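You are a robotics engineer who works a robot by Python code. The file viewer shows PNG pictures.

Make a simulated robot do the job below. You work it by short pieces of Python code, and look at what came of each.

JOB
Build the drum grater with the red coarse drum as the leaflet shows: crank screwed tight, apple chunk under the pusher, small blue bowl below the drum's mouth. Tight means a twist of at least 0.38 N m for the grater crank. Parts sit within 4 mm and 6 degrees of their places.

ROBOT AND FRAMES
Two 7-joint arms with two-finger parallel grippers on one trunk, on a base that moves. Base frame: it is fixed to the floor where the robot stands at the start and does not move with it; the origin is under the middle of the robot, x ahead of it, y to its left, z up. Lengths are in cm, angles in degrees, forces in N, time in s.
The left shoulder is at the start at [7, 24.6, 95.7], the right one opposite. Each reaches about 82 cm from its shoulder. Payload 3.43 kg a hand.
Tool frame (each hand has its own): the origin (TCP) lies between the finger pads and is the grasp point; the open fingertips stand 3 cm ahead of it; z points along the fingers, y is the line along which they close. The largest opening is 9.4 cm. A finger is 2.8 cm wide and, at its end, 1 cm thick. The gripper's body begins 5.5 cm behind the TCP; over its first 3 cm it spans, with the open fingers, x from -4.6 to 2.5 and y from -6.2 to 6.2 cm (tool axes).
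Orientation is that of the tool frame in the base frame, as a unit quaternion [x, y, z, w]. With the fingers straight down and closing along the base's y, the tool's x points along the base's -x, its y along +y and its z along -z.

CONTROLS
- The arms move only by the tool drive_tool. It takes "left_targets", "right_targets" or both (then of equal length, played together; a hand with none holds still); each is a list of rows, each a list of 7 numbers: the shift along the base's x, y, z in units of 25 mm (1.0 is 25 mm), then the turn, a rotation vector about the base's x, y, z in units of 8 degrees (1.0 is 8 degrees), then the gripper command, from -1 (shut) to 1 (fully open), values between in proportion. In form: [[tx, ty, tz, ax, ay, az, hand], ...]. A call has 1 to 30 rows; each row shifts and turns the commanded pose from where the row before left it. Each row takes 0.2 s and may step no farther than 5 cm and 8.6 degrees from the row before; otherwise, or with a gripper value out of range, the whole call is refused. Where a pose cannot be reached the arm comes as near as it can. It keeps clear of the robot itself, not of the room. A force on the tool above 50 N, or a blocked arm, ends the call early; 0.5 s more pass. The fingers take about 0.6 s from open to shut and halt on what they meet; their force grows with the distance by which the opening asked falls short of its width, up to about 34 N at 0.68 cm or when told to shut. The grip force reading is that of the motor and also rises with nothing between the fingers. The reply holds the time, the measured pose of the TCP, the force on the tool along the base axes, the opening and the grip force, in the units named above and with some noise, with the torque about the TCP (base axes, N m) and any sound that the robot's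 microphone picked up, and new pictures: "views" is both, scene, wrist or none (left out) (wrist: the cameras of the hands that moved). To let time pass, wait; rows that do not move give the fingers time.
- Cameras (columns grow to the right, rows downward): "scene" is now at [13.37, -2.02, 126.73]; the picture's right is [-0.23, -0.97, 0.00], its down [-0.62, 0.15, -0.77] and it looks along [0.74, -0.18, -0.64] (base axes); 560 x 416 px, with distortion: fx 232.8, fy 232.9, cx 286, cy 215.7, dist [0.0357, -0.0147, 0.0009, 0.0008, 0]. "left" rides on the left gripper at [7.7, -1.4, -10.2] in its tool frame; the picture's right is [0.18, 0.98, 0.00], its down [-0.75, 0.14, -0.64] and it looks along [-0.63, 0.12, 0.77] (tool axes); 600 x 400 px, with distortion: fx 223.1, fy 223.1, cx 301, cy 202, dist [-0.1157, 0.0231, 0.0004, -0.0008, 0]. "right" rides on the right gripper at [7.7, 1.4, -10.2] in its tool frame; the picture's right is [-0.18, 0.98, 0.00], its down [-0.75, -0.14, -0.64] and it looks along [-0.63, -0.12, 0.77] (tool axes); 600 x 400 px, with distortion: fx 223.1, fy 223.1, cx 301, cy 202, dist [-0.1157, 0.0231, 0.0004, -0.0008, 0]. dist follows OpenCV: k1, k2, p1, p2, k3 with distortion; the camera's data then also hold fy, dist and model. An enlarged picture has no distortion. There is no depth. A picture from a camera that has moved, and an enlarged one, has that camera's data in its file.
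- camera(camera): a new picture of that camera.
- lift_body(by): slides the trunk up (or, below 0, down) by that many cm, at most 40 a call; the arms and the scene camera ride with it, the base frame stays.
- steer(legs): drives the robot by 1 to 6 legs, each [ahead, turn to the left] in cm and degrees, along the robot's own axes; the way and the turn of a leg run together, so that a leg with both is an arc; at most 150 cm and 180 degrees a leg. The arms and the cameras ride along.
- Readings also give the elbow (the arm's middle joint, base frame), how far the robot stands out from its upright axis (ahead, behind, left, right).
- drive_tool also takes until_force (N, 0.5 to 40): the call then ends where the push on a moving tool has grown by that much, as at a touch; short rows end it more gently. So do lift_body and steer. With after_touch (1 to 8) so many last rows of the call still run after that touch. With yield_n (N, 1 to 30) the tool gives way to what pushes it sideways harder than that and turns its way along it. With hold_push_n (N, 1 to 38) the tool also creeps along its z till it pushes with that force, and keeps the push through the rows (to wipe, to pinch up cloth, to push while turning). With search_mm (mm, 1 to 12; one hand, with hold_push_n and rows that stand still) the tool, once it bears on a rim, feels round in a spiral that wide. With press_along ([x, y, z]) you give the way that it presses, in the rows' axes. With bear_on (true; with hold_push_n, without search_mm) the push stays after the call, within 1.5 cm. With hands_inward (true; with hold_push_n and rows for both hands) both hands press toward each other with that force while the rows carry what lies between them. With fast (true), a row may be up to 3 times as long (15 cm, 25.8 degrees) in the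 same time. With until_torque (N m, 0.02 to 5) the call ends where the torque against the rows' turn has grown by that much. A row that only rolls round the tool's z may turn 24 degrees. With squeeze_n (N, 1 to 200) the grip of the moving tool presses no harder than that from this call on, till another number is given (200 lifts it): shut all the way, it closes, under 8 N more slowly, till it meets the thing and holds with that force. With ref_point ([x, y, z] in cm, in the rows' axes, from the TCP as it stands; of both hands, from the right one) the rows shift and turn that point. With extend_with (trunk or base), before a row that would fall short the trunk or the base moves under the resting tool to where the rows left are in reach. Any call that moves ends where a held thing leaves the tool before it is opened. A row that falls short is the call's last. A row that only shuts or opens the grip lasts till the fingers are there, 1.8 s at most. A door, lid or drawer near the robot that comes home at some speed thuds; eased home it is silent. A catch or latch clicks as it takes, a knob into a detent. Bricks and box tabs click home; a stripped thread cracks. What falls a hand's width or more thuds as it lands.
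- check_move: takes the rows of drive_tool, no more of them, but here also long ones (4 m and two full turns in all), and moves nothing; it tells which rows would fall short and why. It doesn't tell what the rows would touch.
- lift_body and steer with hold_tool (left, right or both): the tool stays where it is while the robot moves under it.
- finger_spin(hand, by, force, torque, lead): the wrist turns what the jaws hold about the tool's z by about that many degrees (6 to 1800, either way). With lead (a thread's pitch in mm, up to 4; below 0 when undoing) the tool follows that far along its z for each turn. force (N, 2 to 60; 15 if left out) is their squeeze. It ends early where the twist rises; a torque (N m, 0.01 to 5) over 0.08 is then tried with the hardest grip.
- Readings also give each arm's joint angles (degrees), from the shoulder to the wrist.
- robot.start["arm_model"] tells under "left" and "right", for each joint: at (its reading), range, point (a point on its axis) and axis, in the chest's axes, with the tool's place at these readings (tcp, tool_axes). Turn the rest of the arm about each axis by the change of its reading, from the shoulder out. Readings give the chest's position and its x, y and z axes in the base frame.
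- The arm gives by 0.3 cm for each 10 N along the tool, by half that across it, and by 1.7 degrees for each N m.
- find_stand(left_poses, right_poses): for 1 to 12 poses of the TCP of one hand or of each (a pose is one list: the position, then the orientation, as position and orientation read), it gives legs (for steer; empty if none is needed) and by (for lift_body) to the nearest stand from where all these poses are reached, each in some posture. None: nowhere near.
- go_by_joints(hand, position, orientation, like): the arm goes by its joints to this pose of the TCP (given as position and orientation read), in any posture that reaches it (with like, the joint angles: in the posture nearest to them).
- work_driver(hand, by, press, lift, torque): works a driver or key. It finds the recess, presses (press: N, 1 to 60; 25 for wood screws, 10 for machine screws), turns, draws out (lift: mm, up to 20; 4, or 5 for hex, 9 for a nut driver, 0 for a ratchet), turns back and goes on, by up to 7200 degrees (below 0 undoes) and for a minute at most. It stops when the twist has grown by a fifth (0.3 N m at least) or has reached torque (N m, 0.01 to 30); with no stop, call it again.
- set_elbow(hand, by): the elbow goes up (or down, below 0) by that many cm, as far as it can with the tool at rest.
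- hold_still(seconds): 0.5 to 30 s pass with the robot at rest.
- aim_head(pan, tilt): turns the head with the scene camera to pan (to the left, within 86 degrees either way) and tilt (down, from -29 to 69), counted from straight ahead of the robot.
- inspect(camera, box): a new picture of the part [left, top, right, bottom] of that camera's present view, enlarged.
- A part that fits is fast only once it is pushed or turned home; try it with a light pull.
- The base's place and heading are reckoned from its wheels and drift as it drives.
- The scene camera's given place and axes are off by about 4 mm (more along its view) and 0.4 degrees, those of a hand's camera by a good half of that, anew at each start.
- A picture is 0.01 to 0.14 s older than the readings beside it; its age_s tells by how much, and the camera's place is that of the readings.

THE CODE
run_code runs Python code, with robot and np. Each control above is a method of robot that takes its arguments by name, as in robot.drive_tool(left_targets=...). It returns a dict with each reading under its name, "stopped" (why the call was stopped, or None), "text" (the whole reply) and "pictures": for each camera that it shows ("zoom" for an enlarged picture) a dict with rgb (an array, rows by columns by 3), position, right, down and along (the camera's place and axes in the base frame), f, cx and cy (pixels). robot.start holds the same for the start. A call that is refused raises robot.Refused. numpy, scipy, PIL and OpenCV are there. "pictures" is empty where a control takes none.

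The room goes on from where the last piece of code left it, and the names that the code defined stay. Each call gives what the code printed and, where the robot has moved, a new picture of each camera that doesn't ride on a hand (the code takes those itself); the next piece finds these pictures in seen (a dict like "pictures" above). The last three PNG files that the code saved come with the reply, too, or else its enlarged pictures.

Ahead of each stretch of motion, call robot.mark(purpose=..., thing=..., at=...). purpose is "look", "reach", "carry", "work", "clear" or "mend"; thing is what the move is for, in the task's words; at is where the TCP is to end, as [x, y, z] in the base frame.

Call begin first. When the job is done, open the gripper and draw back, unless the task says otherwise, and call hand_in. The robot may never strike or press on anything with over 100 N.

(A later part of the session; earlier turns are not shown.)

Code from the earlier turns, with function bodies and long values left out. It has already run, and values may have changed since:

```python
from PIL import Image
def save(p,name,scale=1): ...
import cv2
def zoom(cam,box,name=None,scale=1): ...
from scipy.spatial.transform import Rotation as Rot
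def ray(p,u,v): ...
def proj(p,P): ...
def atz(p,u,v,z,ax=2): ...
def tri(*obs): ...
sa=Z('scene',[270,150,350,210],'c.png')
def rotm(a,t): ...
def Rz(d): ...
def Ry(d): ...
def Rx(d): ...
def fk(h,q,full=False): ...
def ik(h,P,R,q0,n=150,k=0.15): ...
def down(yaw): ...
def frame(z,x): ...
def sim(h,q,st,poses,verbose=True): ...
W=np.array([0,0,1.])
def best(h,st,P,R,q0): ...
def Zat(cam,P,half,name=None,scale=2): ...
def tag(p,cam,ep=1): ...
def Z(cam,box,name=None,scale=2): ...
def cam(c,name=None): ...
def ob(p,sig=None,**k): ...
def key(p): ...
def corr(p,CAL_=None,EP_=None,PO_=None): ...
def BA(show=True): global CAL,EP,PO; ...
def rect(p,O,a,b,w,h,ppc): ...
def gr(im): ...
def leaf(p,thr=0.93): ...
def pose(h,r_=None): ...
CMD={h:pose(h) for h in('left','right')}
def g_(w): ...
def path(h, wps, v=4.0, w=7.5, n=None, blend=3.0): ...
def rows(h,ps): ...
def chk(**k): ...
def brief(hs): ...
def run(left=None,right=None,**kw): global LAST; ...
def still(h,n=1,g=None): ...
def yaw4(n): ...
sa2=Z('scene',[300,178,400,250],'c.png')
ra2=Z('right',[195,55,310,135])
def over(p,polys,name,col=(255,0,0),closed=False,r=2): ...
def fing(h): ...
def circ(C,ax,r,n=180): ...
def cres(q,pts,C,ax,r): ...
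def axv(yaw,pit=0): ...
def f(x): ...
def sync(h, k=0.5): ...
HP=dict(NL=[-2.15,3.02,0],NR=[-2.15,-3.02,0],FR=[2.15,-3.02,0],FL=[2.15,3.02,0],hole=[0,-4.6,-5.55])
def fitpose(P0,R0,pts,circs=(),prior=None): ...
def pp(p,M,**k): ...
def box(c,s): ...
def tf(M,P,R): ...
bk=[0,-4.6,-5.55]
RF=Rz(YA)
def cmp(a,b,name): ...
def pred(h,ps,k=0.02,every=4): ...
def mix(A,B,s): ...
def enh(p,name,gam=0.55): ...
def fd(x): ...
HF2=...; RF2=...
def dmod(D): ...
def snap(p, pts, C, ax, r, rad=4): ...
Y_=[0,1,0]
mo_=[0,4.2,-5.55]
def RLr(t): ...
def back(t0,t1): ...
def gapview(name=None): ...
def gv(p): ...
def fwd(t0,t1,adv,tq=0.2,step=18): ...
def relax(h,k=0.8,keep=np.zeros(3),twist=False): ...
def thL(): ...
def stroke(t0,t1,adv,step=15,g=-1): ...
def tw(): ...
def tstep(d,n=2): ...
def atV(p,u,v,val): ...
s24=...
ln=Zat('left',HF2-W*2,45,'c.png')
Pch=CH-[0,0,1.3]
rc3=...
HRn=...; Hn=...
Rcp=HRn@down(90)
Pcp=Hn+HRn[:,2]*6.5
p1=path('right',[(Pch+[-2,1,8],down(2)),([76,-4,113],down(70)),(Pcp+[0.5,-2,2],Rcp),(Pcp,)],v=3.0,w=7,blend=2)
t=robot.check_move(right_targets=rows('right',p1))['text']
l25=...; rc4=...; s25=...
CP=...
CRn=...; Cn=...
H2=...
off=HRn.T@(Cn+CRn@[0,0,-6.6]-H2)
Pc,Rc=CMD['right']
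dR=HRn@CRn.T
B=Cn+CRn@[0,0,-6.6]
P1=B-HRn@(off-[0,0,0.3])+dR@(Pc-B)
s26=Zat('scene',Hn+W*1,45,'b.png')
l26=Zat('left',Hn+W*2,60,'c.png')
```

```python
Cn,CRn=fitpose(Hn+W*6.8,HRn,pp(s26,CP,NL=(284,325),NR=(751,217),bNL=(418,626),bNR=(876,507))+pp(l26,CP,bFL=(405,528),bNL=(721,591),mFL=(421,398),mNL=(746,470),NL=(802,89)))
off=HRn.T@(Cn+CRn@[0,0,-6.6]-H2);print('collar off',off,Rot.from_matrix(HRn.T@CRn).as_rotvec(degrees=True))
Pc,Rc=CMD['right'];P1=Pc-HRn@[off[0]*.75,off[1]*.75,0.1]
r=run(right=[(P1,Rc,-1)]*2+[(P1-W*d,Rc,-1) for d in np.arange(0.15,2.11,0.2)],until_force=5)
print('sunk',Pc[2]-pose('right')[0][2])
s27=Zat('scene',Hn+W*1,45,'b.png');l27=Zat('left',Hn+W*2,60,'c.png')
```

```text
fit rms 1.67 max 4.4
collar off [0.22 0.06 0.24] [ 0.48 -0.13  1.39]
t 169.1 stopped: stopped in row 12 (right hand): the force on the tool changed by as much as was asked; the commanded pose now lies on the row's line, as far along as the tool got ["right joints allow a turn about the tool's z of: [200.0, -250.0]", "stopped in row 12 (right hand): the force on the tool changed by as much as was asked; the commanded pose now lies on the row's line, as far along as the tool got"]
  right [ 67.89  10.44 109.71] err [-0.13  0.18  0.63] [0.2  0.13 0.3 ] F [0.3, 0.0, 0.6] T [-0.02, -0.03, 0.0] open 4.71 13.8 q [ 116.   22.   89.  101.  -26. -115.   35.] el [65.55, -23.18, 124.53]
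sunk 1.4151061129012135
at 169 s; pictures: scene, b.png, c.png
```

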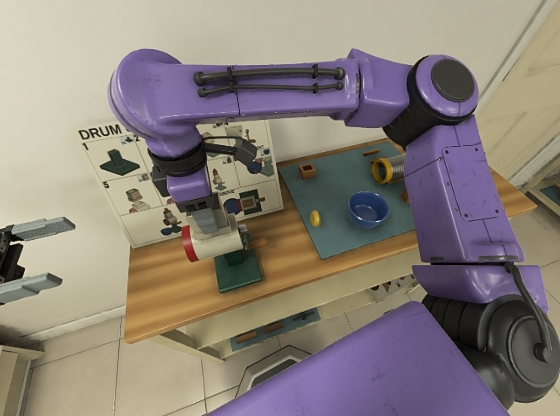

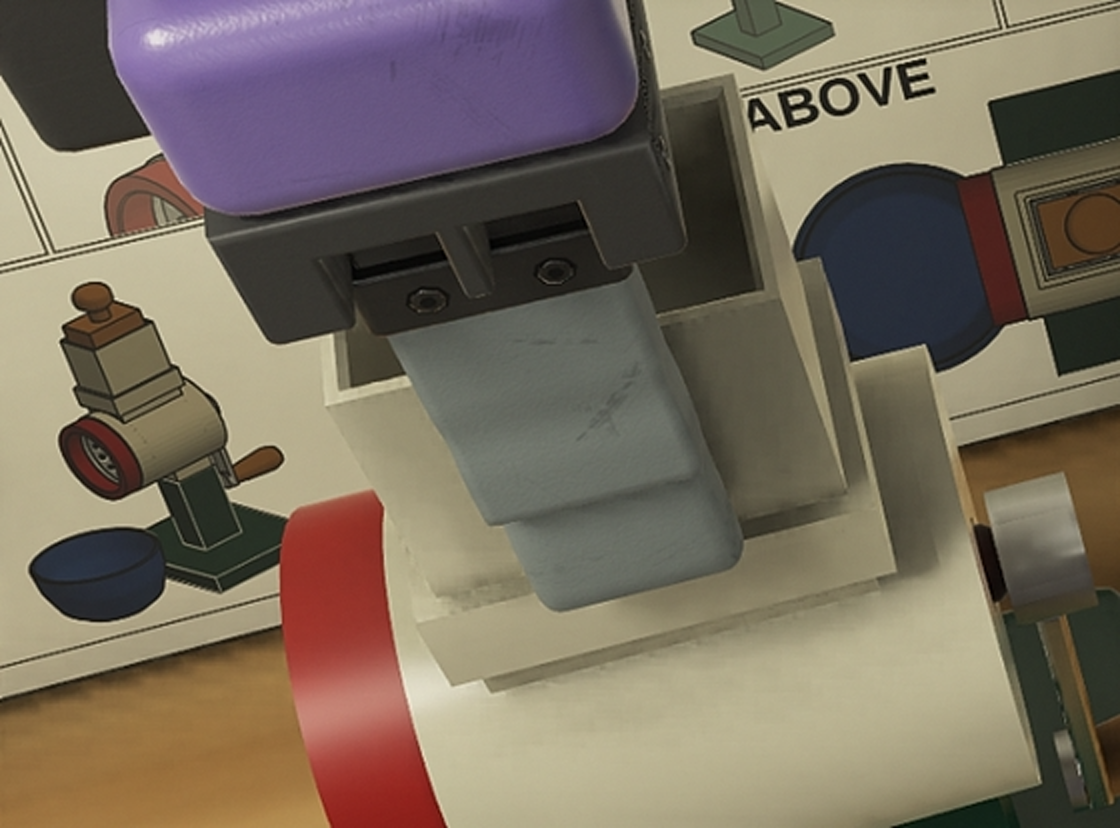

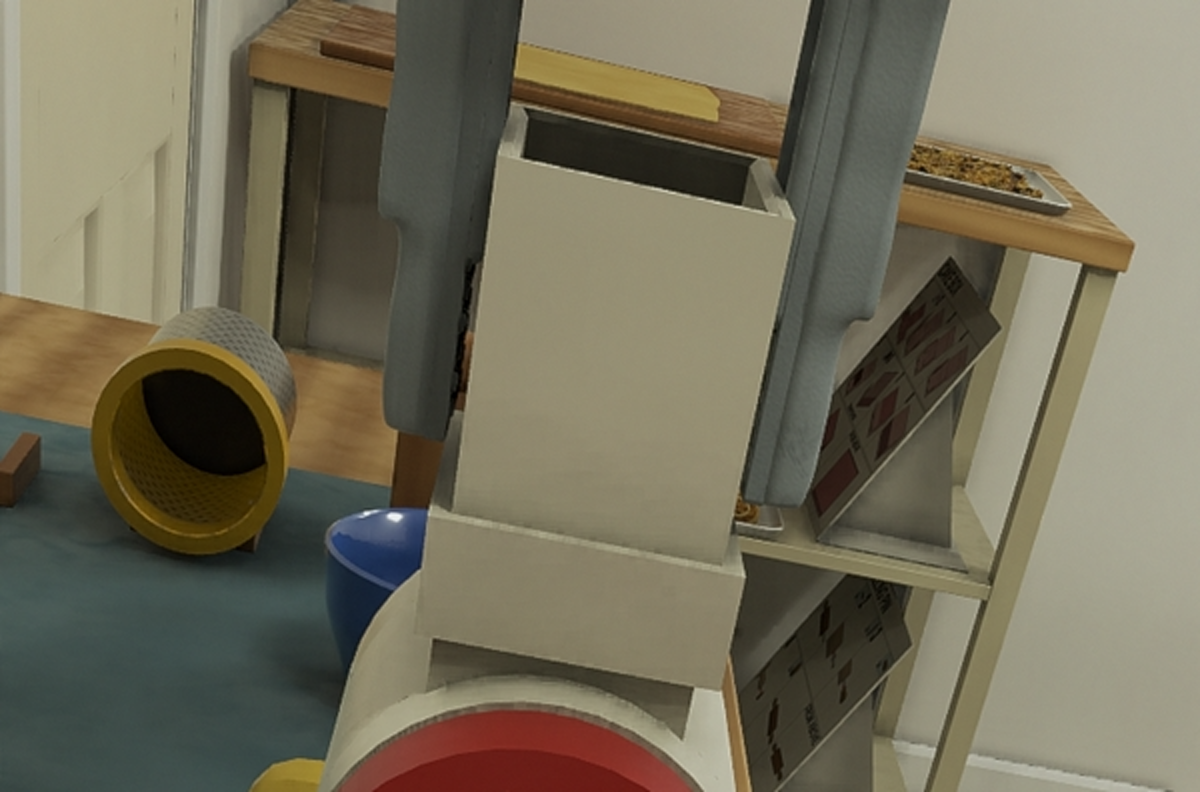

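```python
P0,Rc=CMD['right'];P0=P0.copy()
robot.mark(purpose='work',thing='feed chute',at=[float(x) for x in P0])
r=run(right=[(P0,Rc,-1)]+path('right',[(P0-W*0.5,)],v=0.15),until_force=17,squeeze_n=30)
z1_=pose('right')[0][2];l28=Zat('left',Hn+W*2,60);cmp(l27,l28,'a.png')
P1=CMD['right'][0].copy();P1[2]=min(P0[2],z1_)+0.22
r=run(right=path('right',[(P1,)],v=0.15),until_force=3)
l29=Zat('left',Hn+W*2,60);cmp(l28,l29,'b.png')
```

```text
t 170.7 stopped: None ["right joints allow a turn about the tool's z of: [200.0, -250.0]"]
  right [ 67.89  10.41 109.69] err [ 0.   -0.03  0.48] [-0.4  -0.26  0.08] F [0.0, 1.6, 9.7] T [-0.21, -0.05, 0.05] open 4.7 25.6 q [ 116.   22.   89.  101.  -26. -115.   35.] el [65.83, -23.0, 124.86]
t 173.1 stopped: None ["right joints allow a turn about the tool's z of: [190.0, -250.0]"]
  right [ 67.92  10.34 109.89] err [ 0.03 -0.1  -0.02] [-0.08 -0.08  0.08] F [0.7, 0.7, -1.3] T [0.05, -0.07, 0.05] open 4.7 26.1 q [ 117.   22.   89.  101.  -26. -115.   35.] el [65.55, -23.41, 125.18]
at 173 s; pictures: scene, a.png, b.png
```

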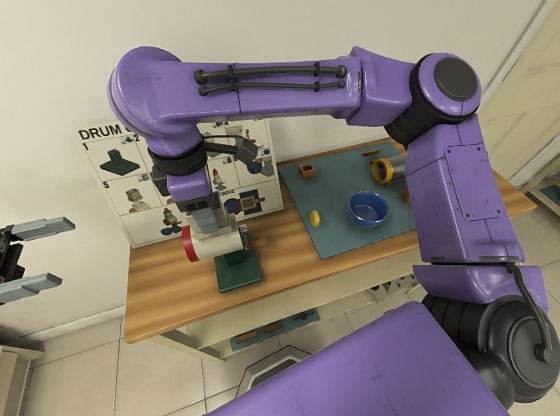

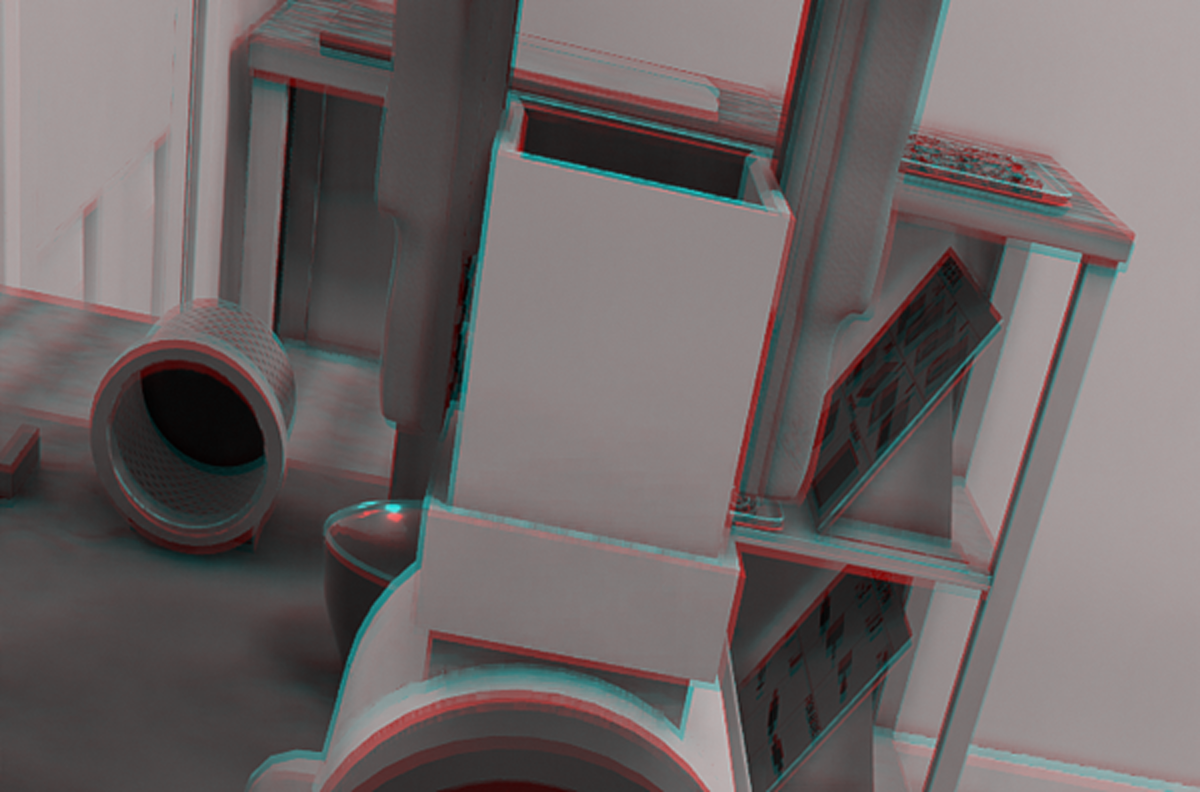

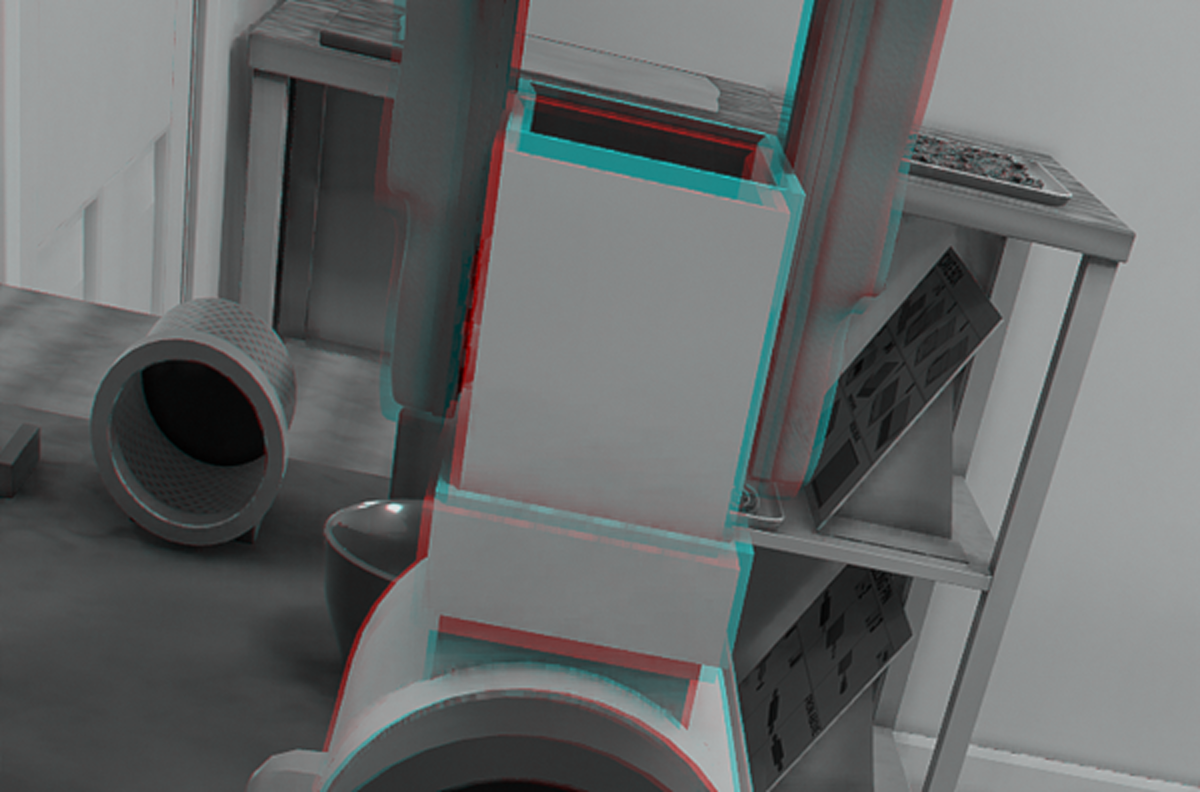

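```python
r=run(right=path('right',[(P0-W*0.95,)],v=0.2),until_force=22,squeeze_n=200)
l30=Zat('left',Hn+W*2,60);cmp(l28,l30,'a.png')
```

```text
t 175.0 stopped: None ["right joints allow a turn about the tool's z of: [200.0, -250.0]"]
  right [ 67.83  10.31 109.52] err [-0.06 -0.13  0.76] [-0.39 -0.42  0.16] F [2.8, 3.5, 19.2] T [-0.21, -0.01, 0.03] open 4.69 34.1 q [ 117.   22.   89.  101.  -26. -114.   34.] el [66.19, -23.22, 124.91]
at 175 s; pictures: scene, a.png
```

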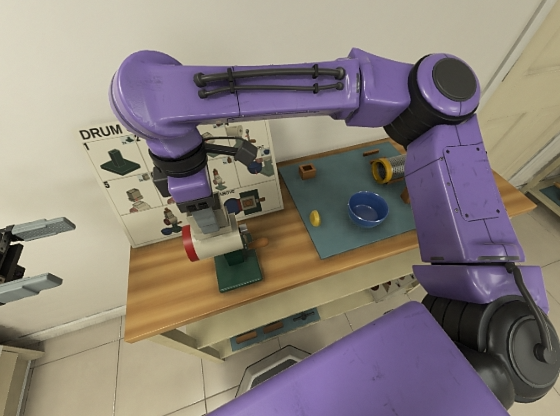

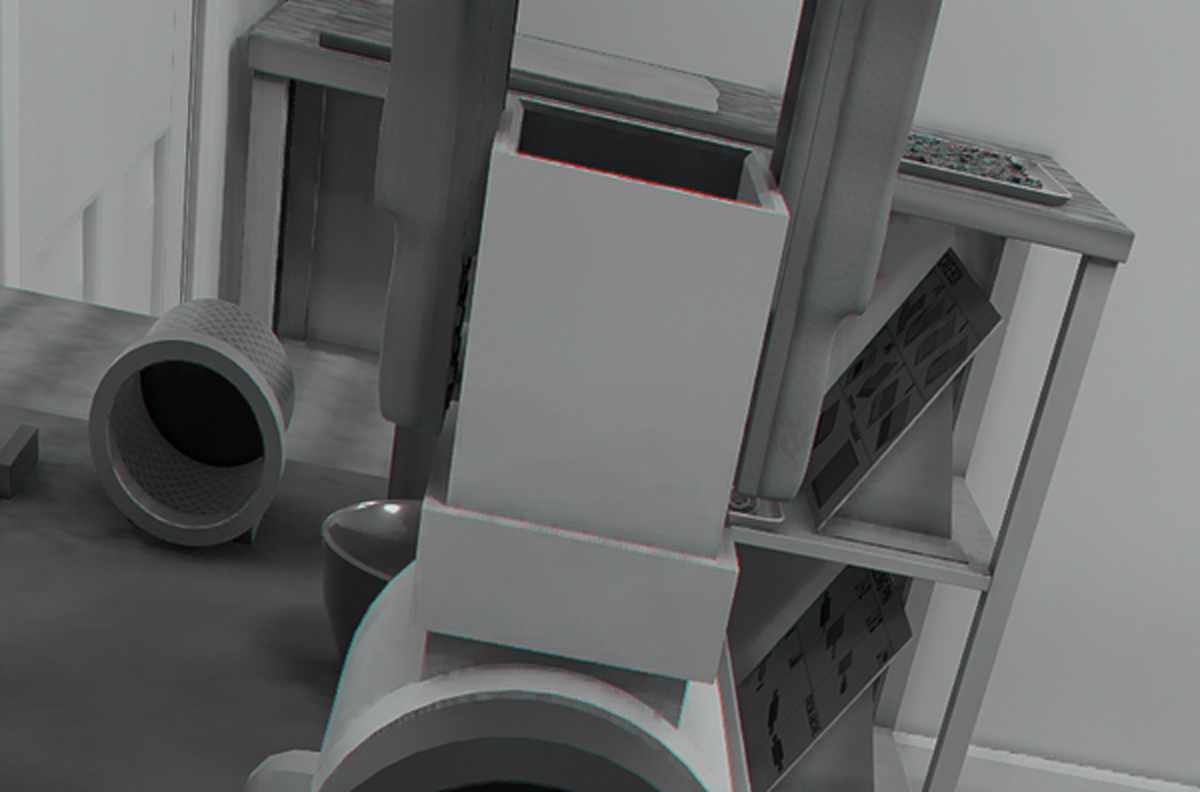

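```python
q=corr(ra2);E=[atz(q,u,v,87.5) for u,v in[(950,375),(943,567),(897,465),(1004,460)]];print(E,np.linalg.norm(E[0]-E[1]),np.linalg.norm(E[2]-E[3]))
rid=[atz(q,u,v,89.3) for u,v in[(928,440),(970,440),(923,530),(966,530)]];d=(rid[2]+rid[3]-rid[0]-rid[1]);print(rid,np.degrees(np.arctan2(d[1],d[0])),np.degrees(np.arctan2(*(E[1]-E[0])[1::-1])))
print(tri((corr(sa2),165,380),(q,943,562)),tri((corr(sa2),192,470),(q,949,440)))
AP=np.mean(E,0);Rap=down(3);Pap=np.array([AP[0],AP[1],90.15])
Pm=pose('right')[0];P1=np.array([P0[0],P0[1],Pm[2]])
run(right=path('right',[(P1,)],v=0.4)+[(P1,Rc,-1)])
robot.mark(purpose='clear',thing='feed chute',at=[float(x) for x in P1+W*6])
run(right=still('right',1,g_(6.4)))
run(right=path('right',[(P1+W*5.8,)],v=2))
rc5=Z('right',[130,40,470,270]);s31=Zat('scene',Hn+W*3,50,'b.png');l31=Zat('left',Hn+W*3,60,'c.png')
```

```text
[array([ 73.01, -14.81,  87.5 ]), array([ 78.05, -15.14,  87.5 ]), array([ 75.31, -16.35,  87.5 ]), array([ 75.15, -13.36,  87.5 ])] 5.050733716867983 2.9990171354046047
[array([ 74.21, -15.35,  89.3 ]), array([ 74.2 , -14.22,  89.3 ]), array([ 76.52, -15.57,  89.3 ]), array([ 76.51, -14.38,  89.3 ])] -4.63764421065295 -3.8312003637312753
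(array([ 77.45, -15.14,  88.82]), [0.09, 0.09]) (array([ 74.17, -14.79,  89.44]), [0.01, 0.01])
t 175.9 stopped: None ["right joints allow a turn about the tool's z of: [200.0, -250.0]"]
  right [ 67.88  10.22 109.57] err [-0.01 -0.22  0.05] [ 0.01 -0.32  0.16] F [0.6, 2.7, 2.0] T [0.06, -0.11, 0.02] open 4.69 33.8 q [ 117.   22.   89.  101.  -26. -114.   34.] el [65.8, -22.95, 125.1]
t 177.3 stopped: None ["right joints allow a turn about the tool's z of: [200.0, -250.0]"]
  right [ 67.84  10.22 109.62] err [-0.05 -0.22  0.1 ] [ 0.09 -0.24  0.16] F [0.5, -0.1, 0.1] T [0.04, -0.01, -0.01] open 6.37 0.1 q [ 117.   22.   89.  102.  -26. -114.   34.] el [65.87, -23.4, 124.99]
t 178.7 stopped: None ["right joints allow a turn about the tool's z of: [190.0, -240.0]"]
  right [ 67.77  10.27 115.35] err [-0.12 -0.17  0.03] [ 0.09 -0.24  0.16] F [0.9, -0.5, -0.6] T [0.0, 0.01, -0.04] open 6.37 0.0 q [ 124.   21.   90.   95.  -16. -120.   35.] el [64.0, -22.82, 128.12]
at 179 s; pictures: scene, b.png, c.png
```

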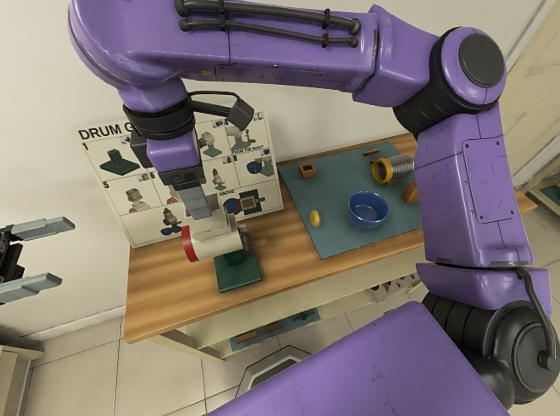

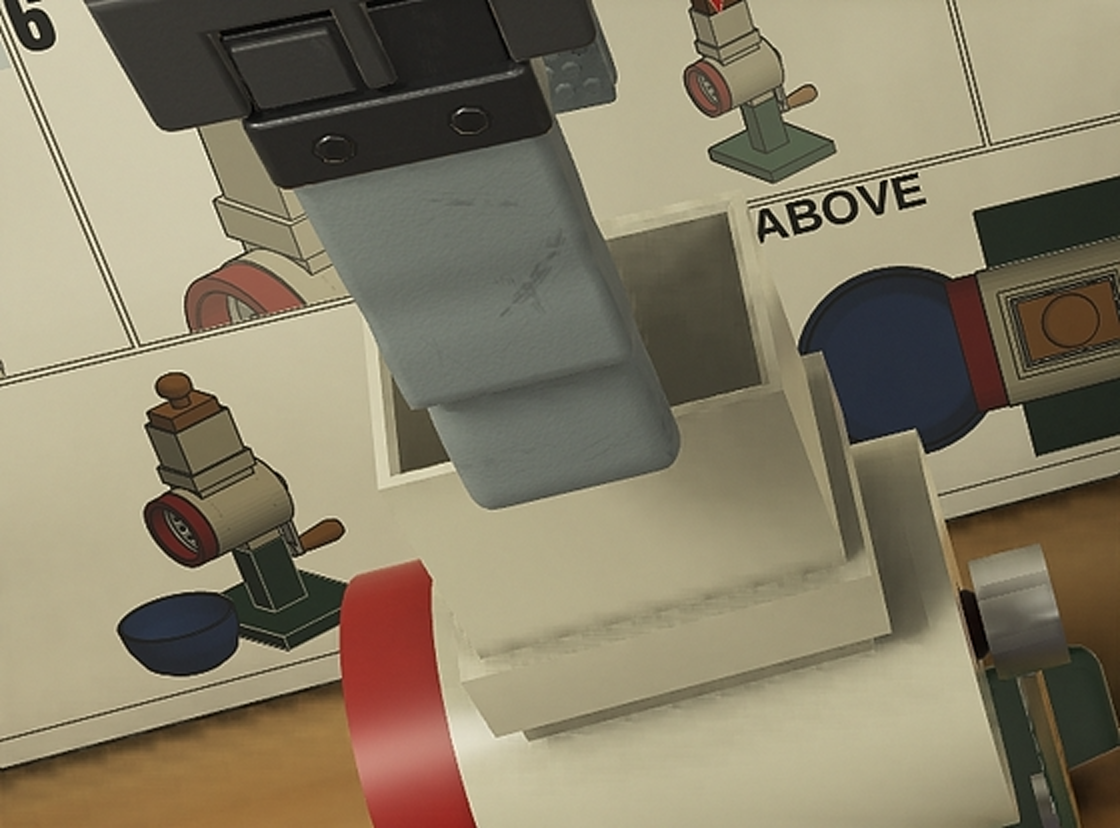

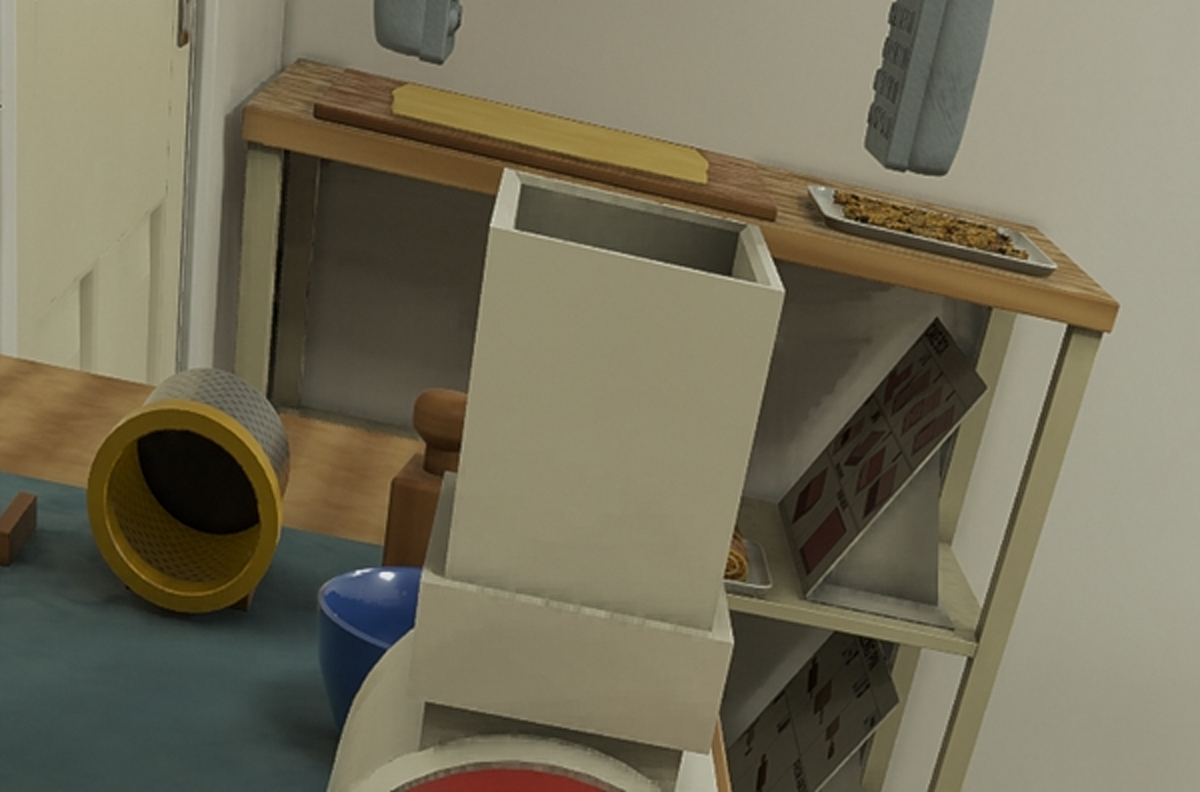

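```python
Rap=down(-4);Pap=np.array([75.25,-14.87,90.1])
robot.mark(purpose='reach',thing='apple chunk',at=[float(x) for x in Pap])
sync('right',0.6);P,R=CMD['right']
p1=path('right',[(P+[2,-9,0.3],down(70)),(Pap+[0,0.5,11],Rap,g_(5.0)),(Pap+[0,0,5],)],v=3,w=8,blend=2);print(len(p1))
t=robot.check_move(right_targets=rows('right',p1))['text'];print(t)
if 'every row' in t:
    run(right=p1)
    ra3=Zat('right',Pap-W*2,70,'a.png');sa3=Zat('scene',Pap-W*2,25,'b.png');s32=Zat('scene',Hn+W*3,45,'c.png')
```

```text
17
every row is in reach
t 182.6 stopped: None ["right joints allow a turn about the tool's z of: [170.0, -280.0]"]
  right [ 75.3  -14.92  95.25] err [ 0.05 -0.05  0.15] [ 0.01  0.23 -0.01] F [0.3, -0.5, 0.5] T [0.01, 0.02, 0.01] open 4.98 0.0 q [125.  66.  55. 121. -50. -97.  95.] el [57.06, -42.68, 119.0]
at 183 s; pictures: scene, a.png, b.png, c.png
```

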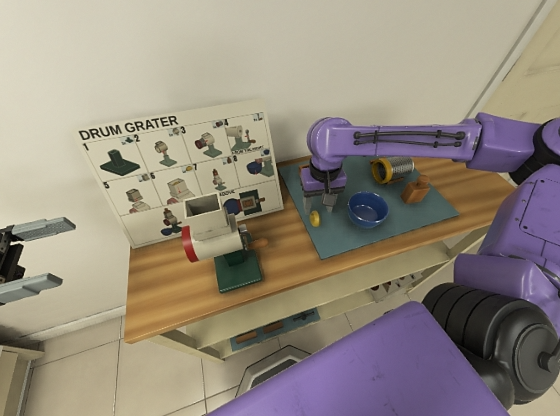

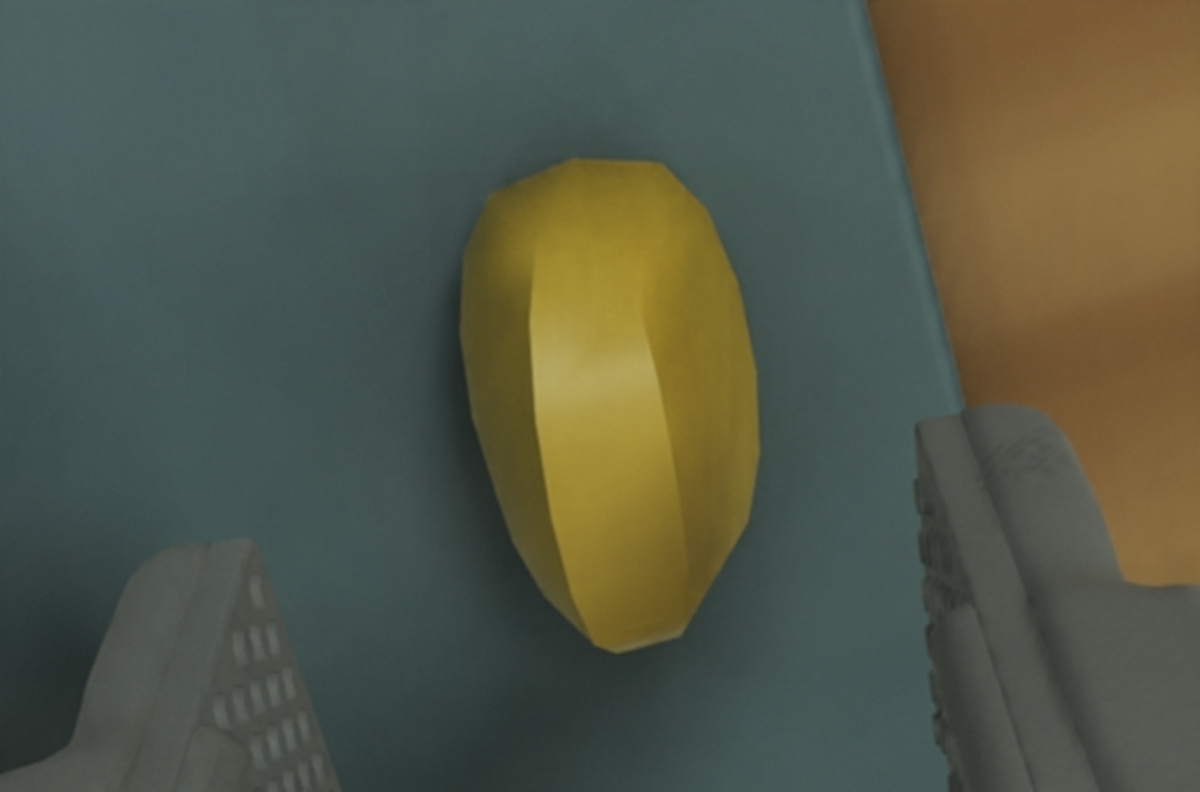

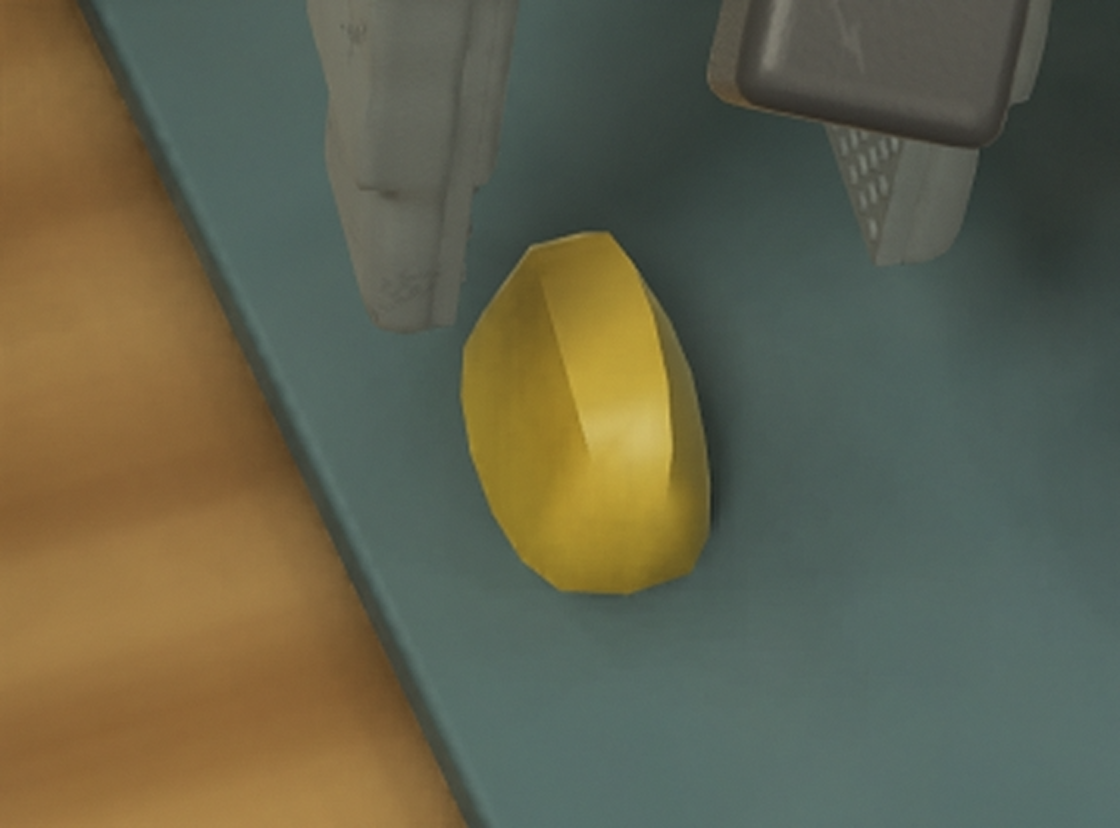

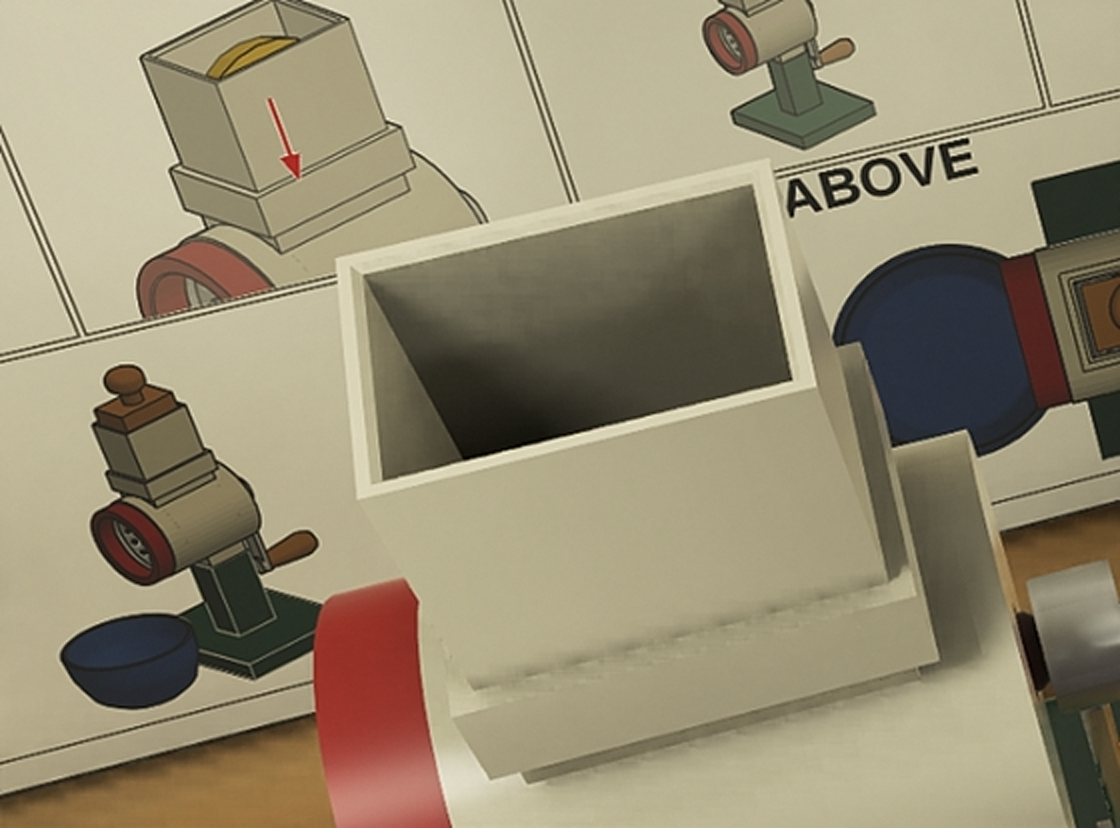

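```python
a3,b3=corr(ra3),corr(sa3)
for u,v in [((572,159),(627,595)),((661,162),(560,590)),((491,193),(693,573)),((708,209),(523,560)),((463,262),(710,535)),((740,285),(487,505)),((460,330),(711,490)),((757,380),(467,440)),((760,452),(460,395)),((747,525),(463,348)),((682,636),(531,245)),((594,645),(610,234)),((529,318),(672,445)),((645,320),(591,455)),((661,385),(577,405)),((553,520),(657,310))]:
    X,e=tri((a3,*u),(b3,*v));print(u,Rz(4)@(X-[75.25,-14.87,86.91]),e,Rz(4)@(atz(a3,*u,86.93)-[75.25,-14.87,86.91]))
C3,CR3=fitpose(Hn+W*5.3,HRn,pp(s32,HP,NL=(358,500),NR=(817,387),FR=(770,157),FL=(335,258))+pp(l31,HP,FL=(490,226),NL=(784,292),NR=(758,224),FR=(505,168))+pp(l31,CP,bFL=(406,699),bNL=(714,754))+pp(s32,CP,bNL=(489,779),bNR=(938,660)))
print(C3,RF.T@(C3-HF2),Rot.from_matrix(RF.T@CR3).as_rotvec(degrees=True))
print('inner',[RF.T@(atz(corr(s32),u,v,C3[2]-.15)-C3) for u,v in[(366,274),(750,184),(792,381),(384,482)]])
im=np.hstack([cv2.resize(sa['rgb'][320:540,60:280],None,fx=2.5,fy=2.5,interpolation=cv2.INTER_CUBIC),cv2.resize(ln['rgb'][500:720,100:320],None,fx=2.5,fy=2.5,interpolation=cv2.INTER_CUBIC)]);Image.fromarray(im).save('a.png')
Z('scene',[178,160,198,177],'b.png');
```

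```text
(572, 159) [-2.01 -0.02 -0.25] [0.01, 0.01] [-2.09  0.01  0.02]
(661, 162) [-1.85  0.83 -0.14] [0.01, 0.01] [-1.9   0.84  0.02]
(491, 193) [-1.89 -0.88 -0.13] [0.03, 0.03] [-1.92 -0.83  0.02]
(708, 209) [-1.35  1.21 -0.09] [0.02, 0.02] [-1.37  1.22  0.02]
(463, 262) [-1.17 -1.34 -0.44] [0.02, 0.02] [-1.32 -1.26  0.02]
(740, 285) [-0.54  1.45 -0.02] [0.03, 0.03] [-0.57  1.43  0.02]
(460, 330) [-0.47 -1.54 -0.47] [0.02, 0.02] [-0.65 -1.45  0.02]
(757, 380) [0.46 1.49 0.03] [0.02, 0.02] [0.45 1.47 0.02]
(760, 452) [ 1.31  1.39 -0.11] [0.01, 0.01] [1.25 1.4  0.02]
(747, 525) [ 2.25  1.12 -0.38] [0.04, 0.04] [2.08 1.15 0.02]
(682, 636) [2.56 0.28 1.27] [0.03, 0.03] [3.34 0.22 0.02]
(594, 645) [ 2.17 -0.61  1.81] [0.03, 0.03] [ 3.27 -0.79  0.02]
(529, 318) [-1.42 -0.49  2.12] [0.01, 0.01] [-0.64 -0.73  0.02]
(645, 320) [-1.09  0.47  1.73] [0.05, 0.05] [-0.4   0.43  0.02]
(661, 385) [-0.6   0.55  2.13] [0.02, 0.02] [0.32 0.48 0.02]
(553, 520) [ 0.27 -0.64  2.69] [0.03, 0.03] [ 1.62 -0.94  0.02]
fit rms 1.48 max 3.3
[ 67.66  10.48 110.91] [-0.26 -0.05  5.23] [-0.09  0.15  0.07]
inner [array([ 1.98,  2.64, -0.15]), array([ 1.99, -2.67, -0.15]), array([-1.73, -2.69, -0.15]), array([-1.74,  2.68, -0.15])]
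at 183 s; pictures: a.png, b.png
```

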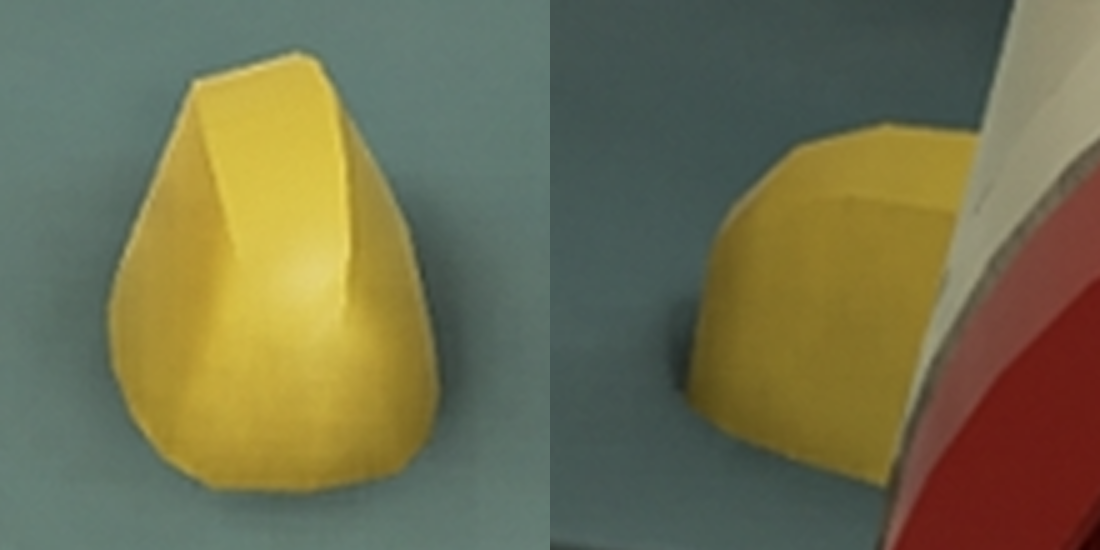

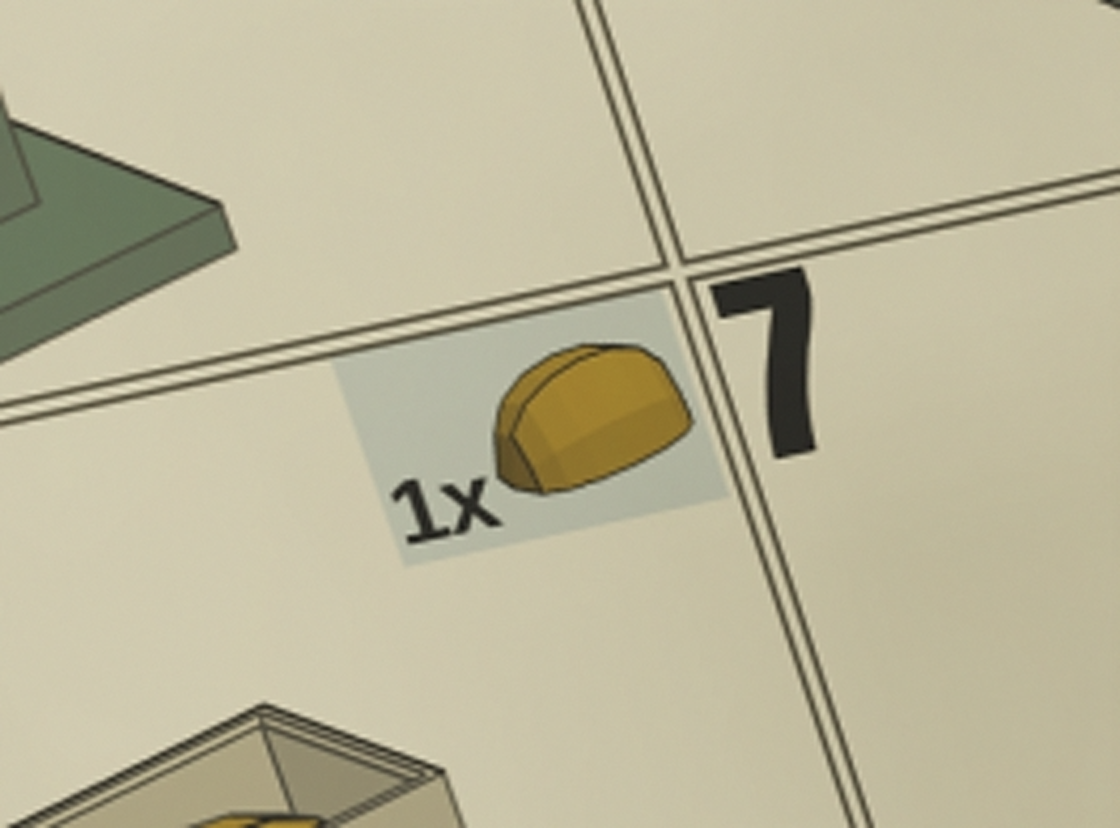

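```python
Pap=np.array([75.25,-14.87,89.87])+Rz(-4)@[0.25,0,0]
sync('right',0.6)
r=run(right=path('right',[(Pap,Rap,g_(4.5))],v=0.5),until_force=2.5)
run(right=still('right',1,-1),squeeze_n=9)
ra4=Z('right',[200,90,400,230]);GA=pose('right');Pa0=CMD['right'][0]
robot.mark(purpose='carry',thing='apple chunk',at=[float(x) for x in C3+W*3.2])
run(right=path('right',[(Pa0+W*2.0,)],v=0.5))
ra5=Z('right',[200,90,400,230],'b.png');cmp(ra4,ra5,'a.png');la5=Zat('left',Pa0-W*0,25,'c.png')
```

```text
t 185.9 stopped: stopped in row 13 (right hand): the force on the tool changed by as much as was asked; the commanded pose now lies on the row's line, as far along as the tool got ["right joints allow a turn about the tool's z of: [170.0, -270.0]", "stopped in row 13 (right hand): the force on the tool changed by as much as was asked; the commanded pose now lies on the row's line, as far along as the tool got"]
  right [ 75.48 -14.91  90.01] err [-0.02 -0.02  0.14] [ 0.01  0.23 -0.01] F [-0.3, -0.3, 0.6] T [-0.01, 0.03, 0.0] open 4.67 0.0 q [119.  64.  52. 120. -59. -88.  92.] el [57.92, -42.38, 118.11]
t 187.4 stopped: None ["right joints allow a turn about the tool's z of: [170.0, -270.0]"]
  right [ 75.58 -14.97  89.91] err [ 0.1  -0.06 -0.1 ] [0. 0. 0.] F [0.3, -0.4, 0.6] T [-0.02, -0.01, -0.02] open 2.86 6.8 q [119.  64.  52. 120. -59. -88.  92.] el [58.06, -42.12, 117.89]
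t 189.0 stopped: None ["right joints allow a turn about the tool's z of: [170.0, -270.0]"]
  right [ 75.46 -14.92  91.93] err [-0.02 -0.01 -0.08] [-0.   -0.11  0.  ] F [0.7, -1.0, -0.9] T [0.02, 0.0, 0.03] open 2.86 7.0 q [122.  65.  52. 121. -56. -91.  93.] el [57.28, -42.26, 118.46]
at 189 s; pictures: scene, b.png, a.png, c.png
```

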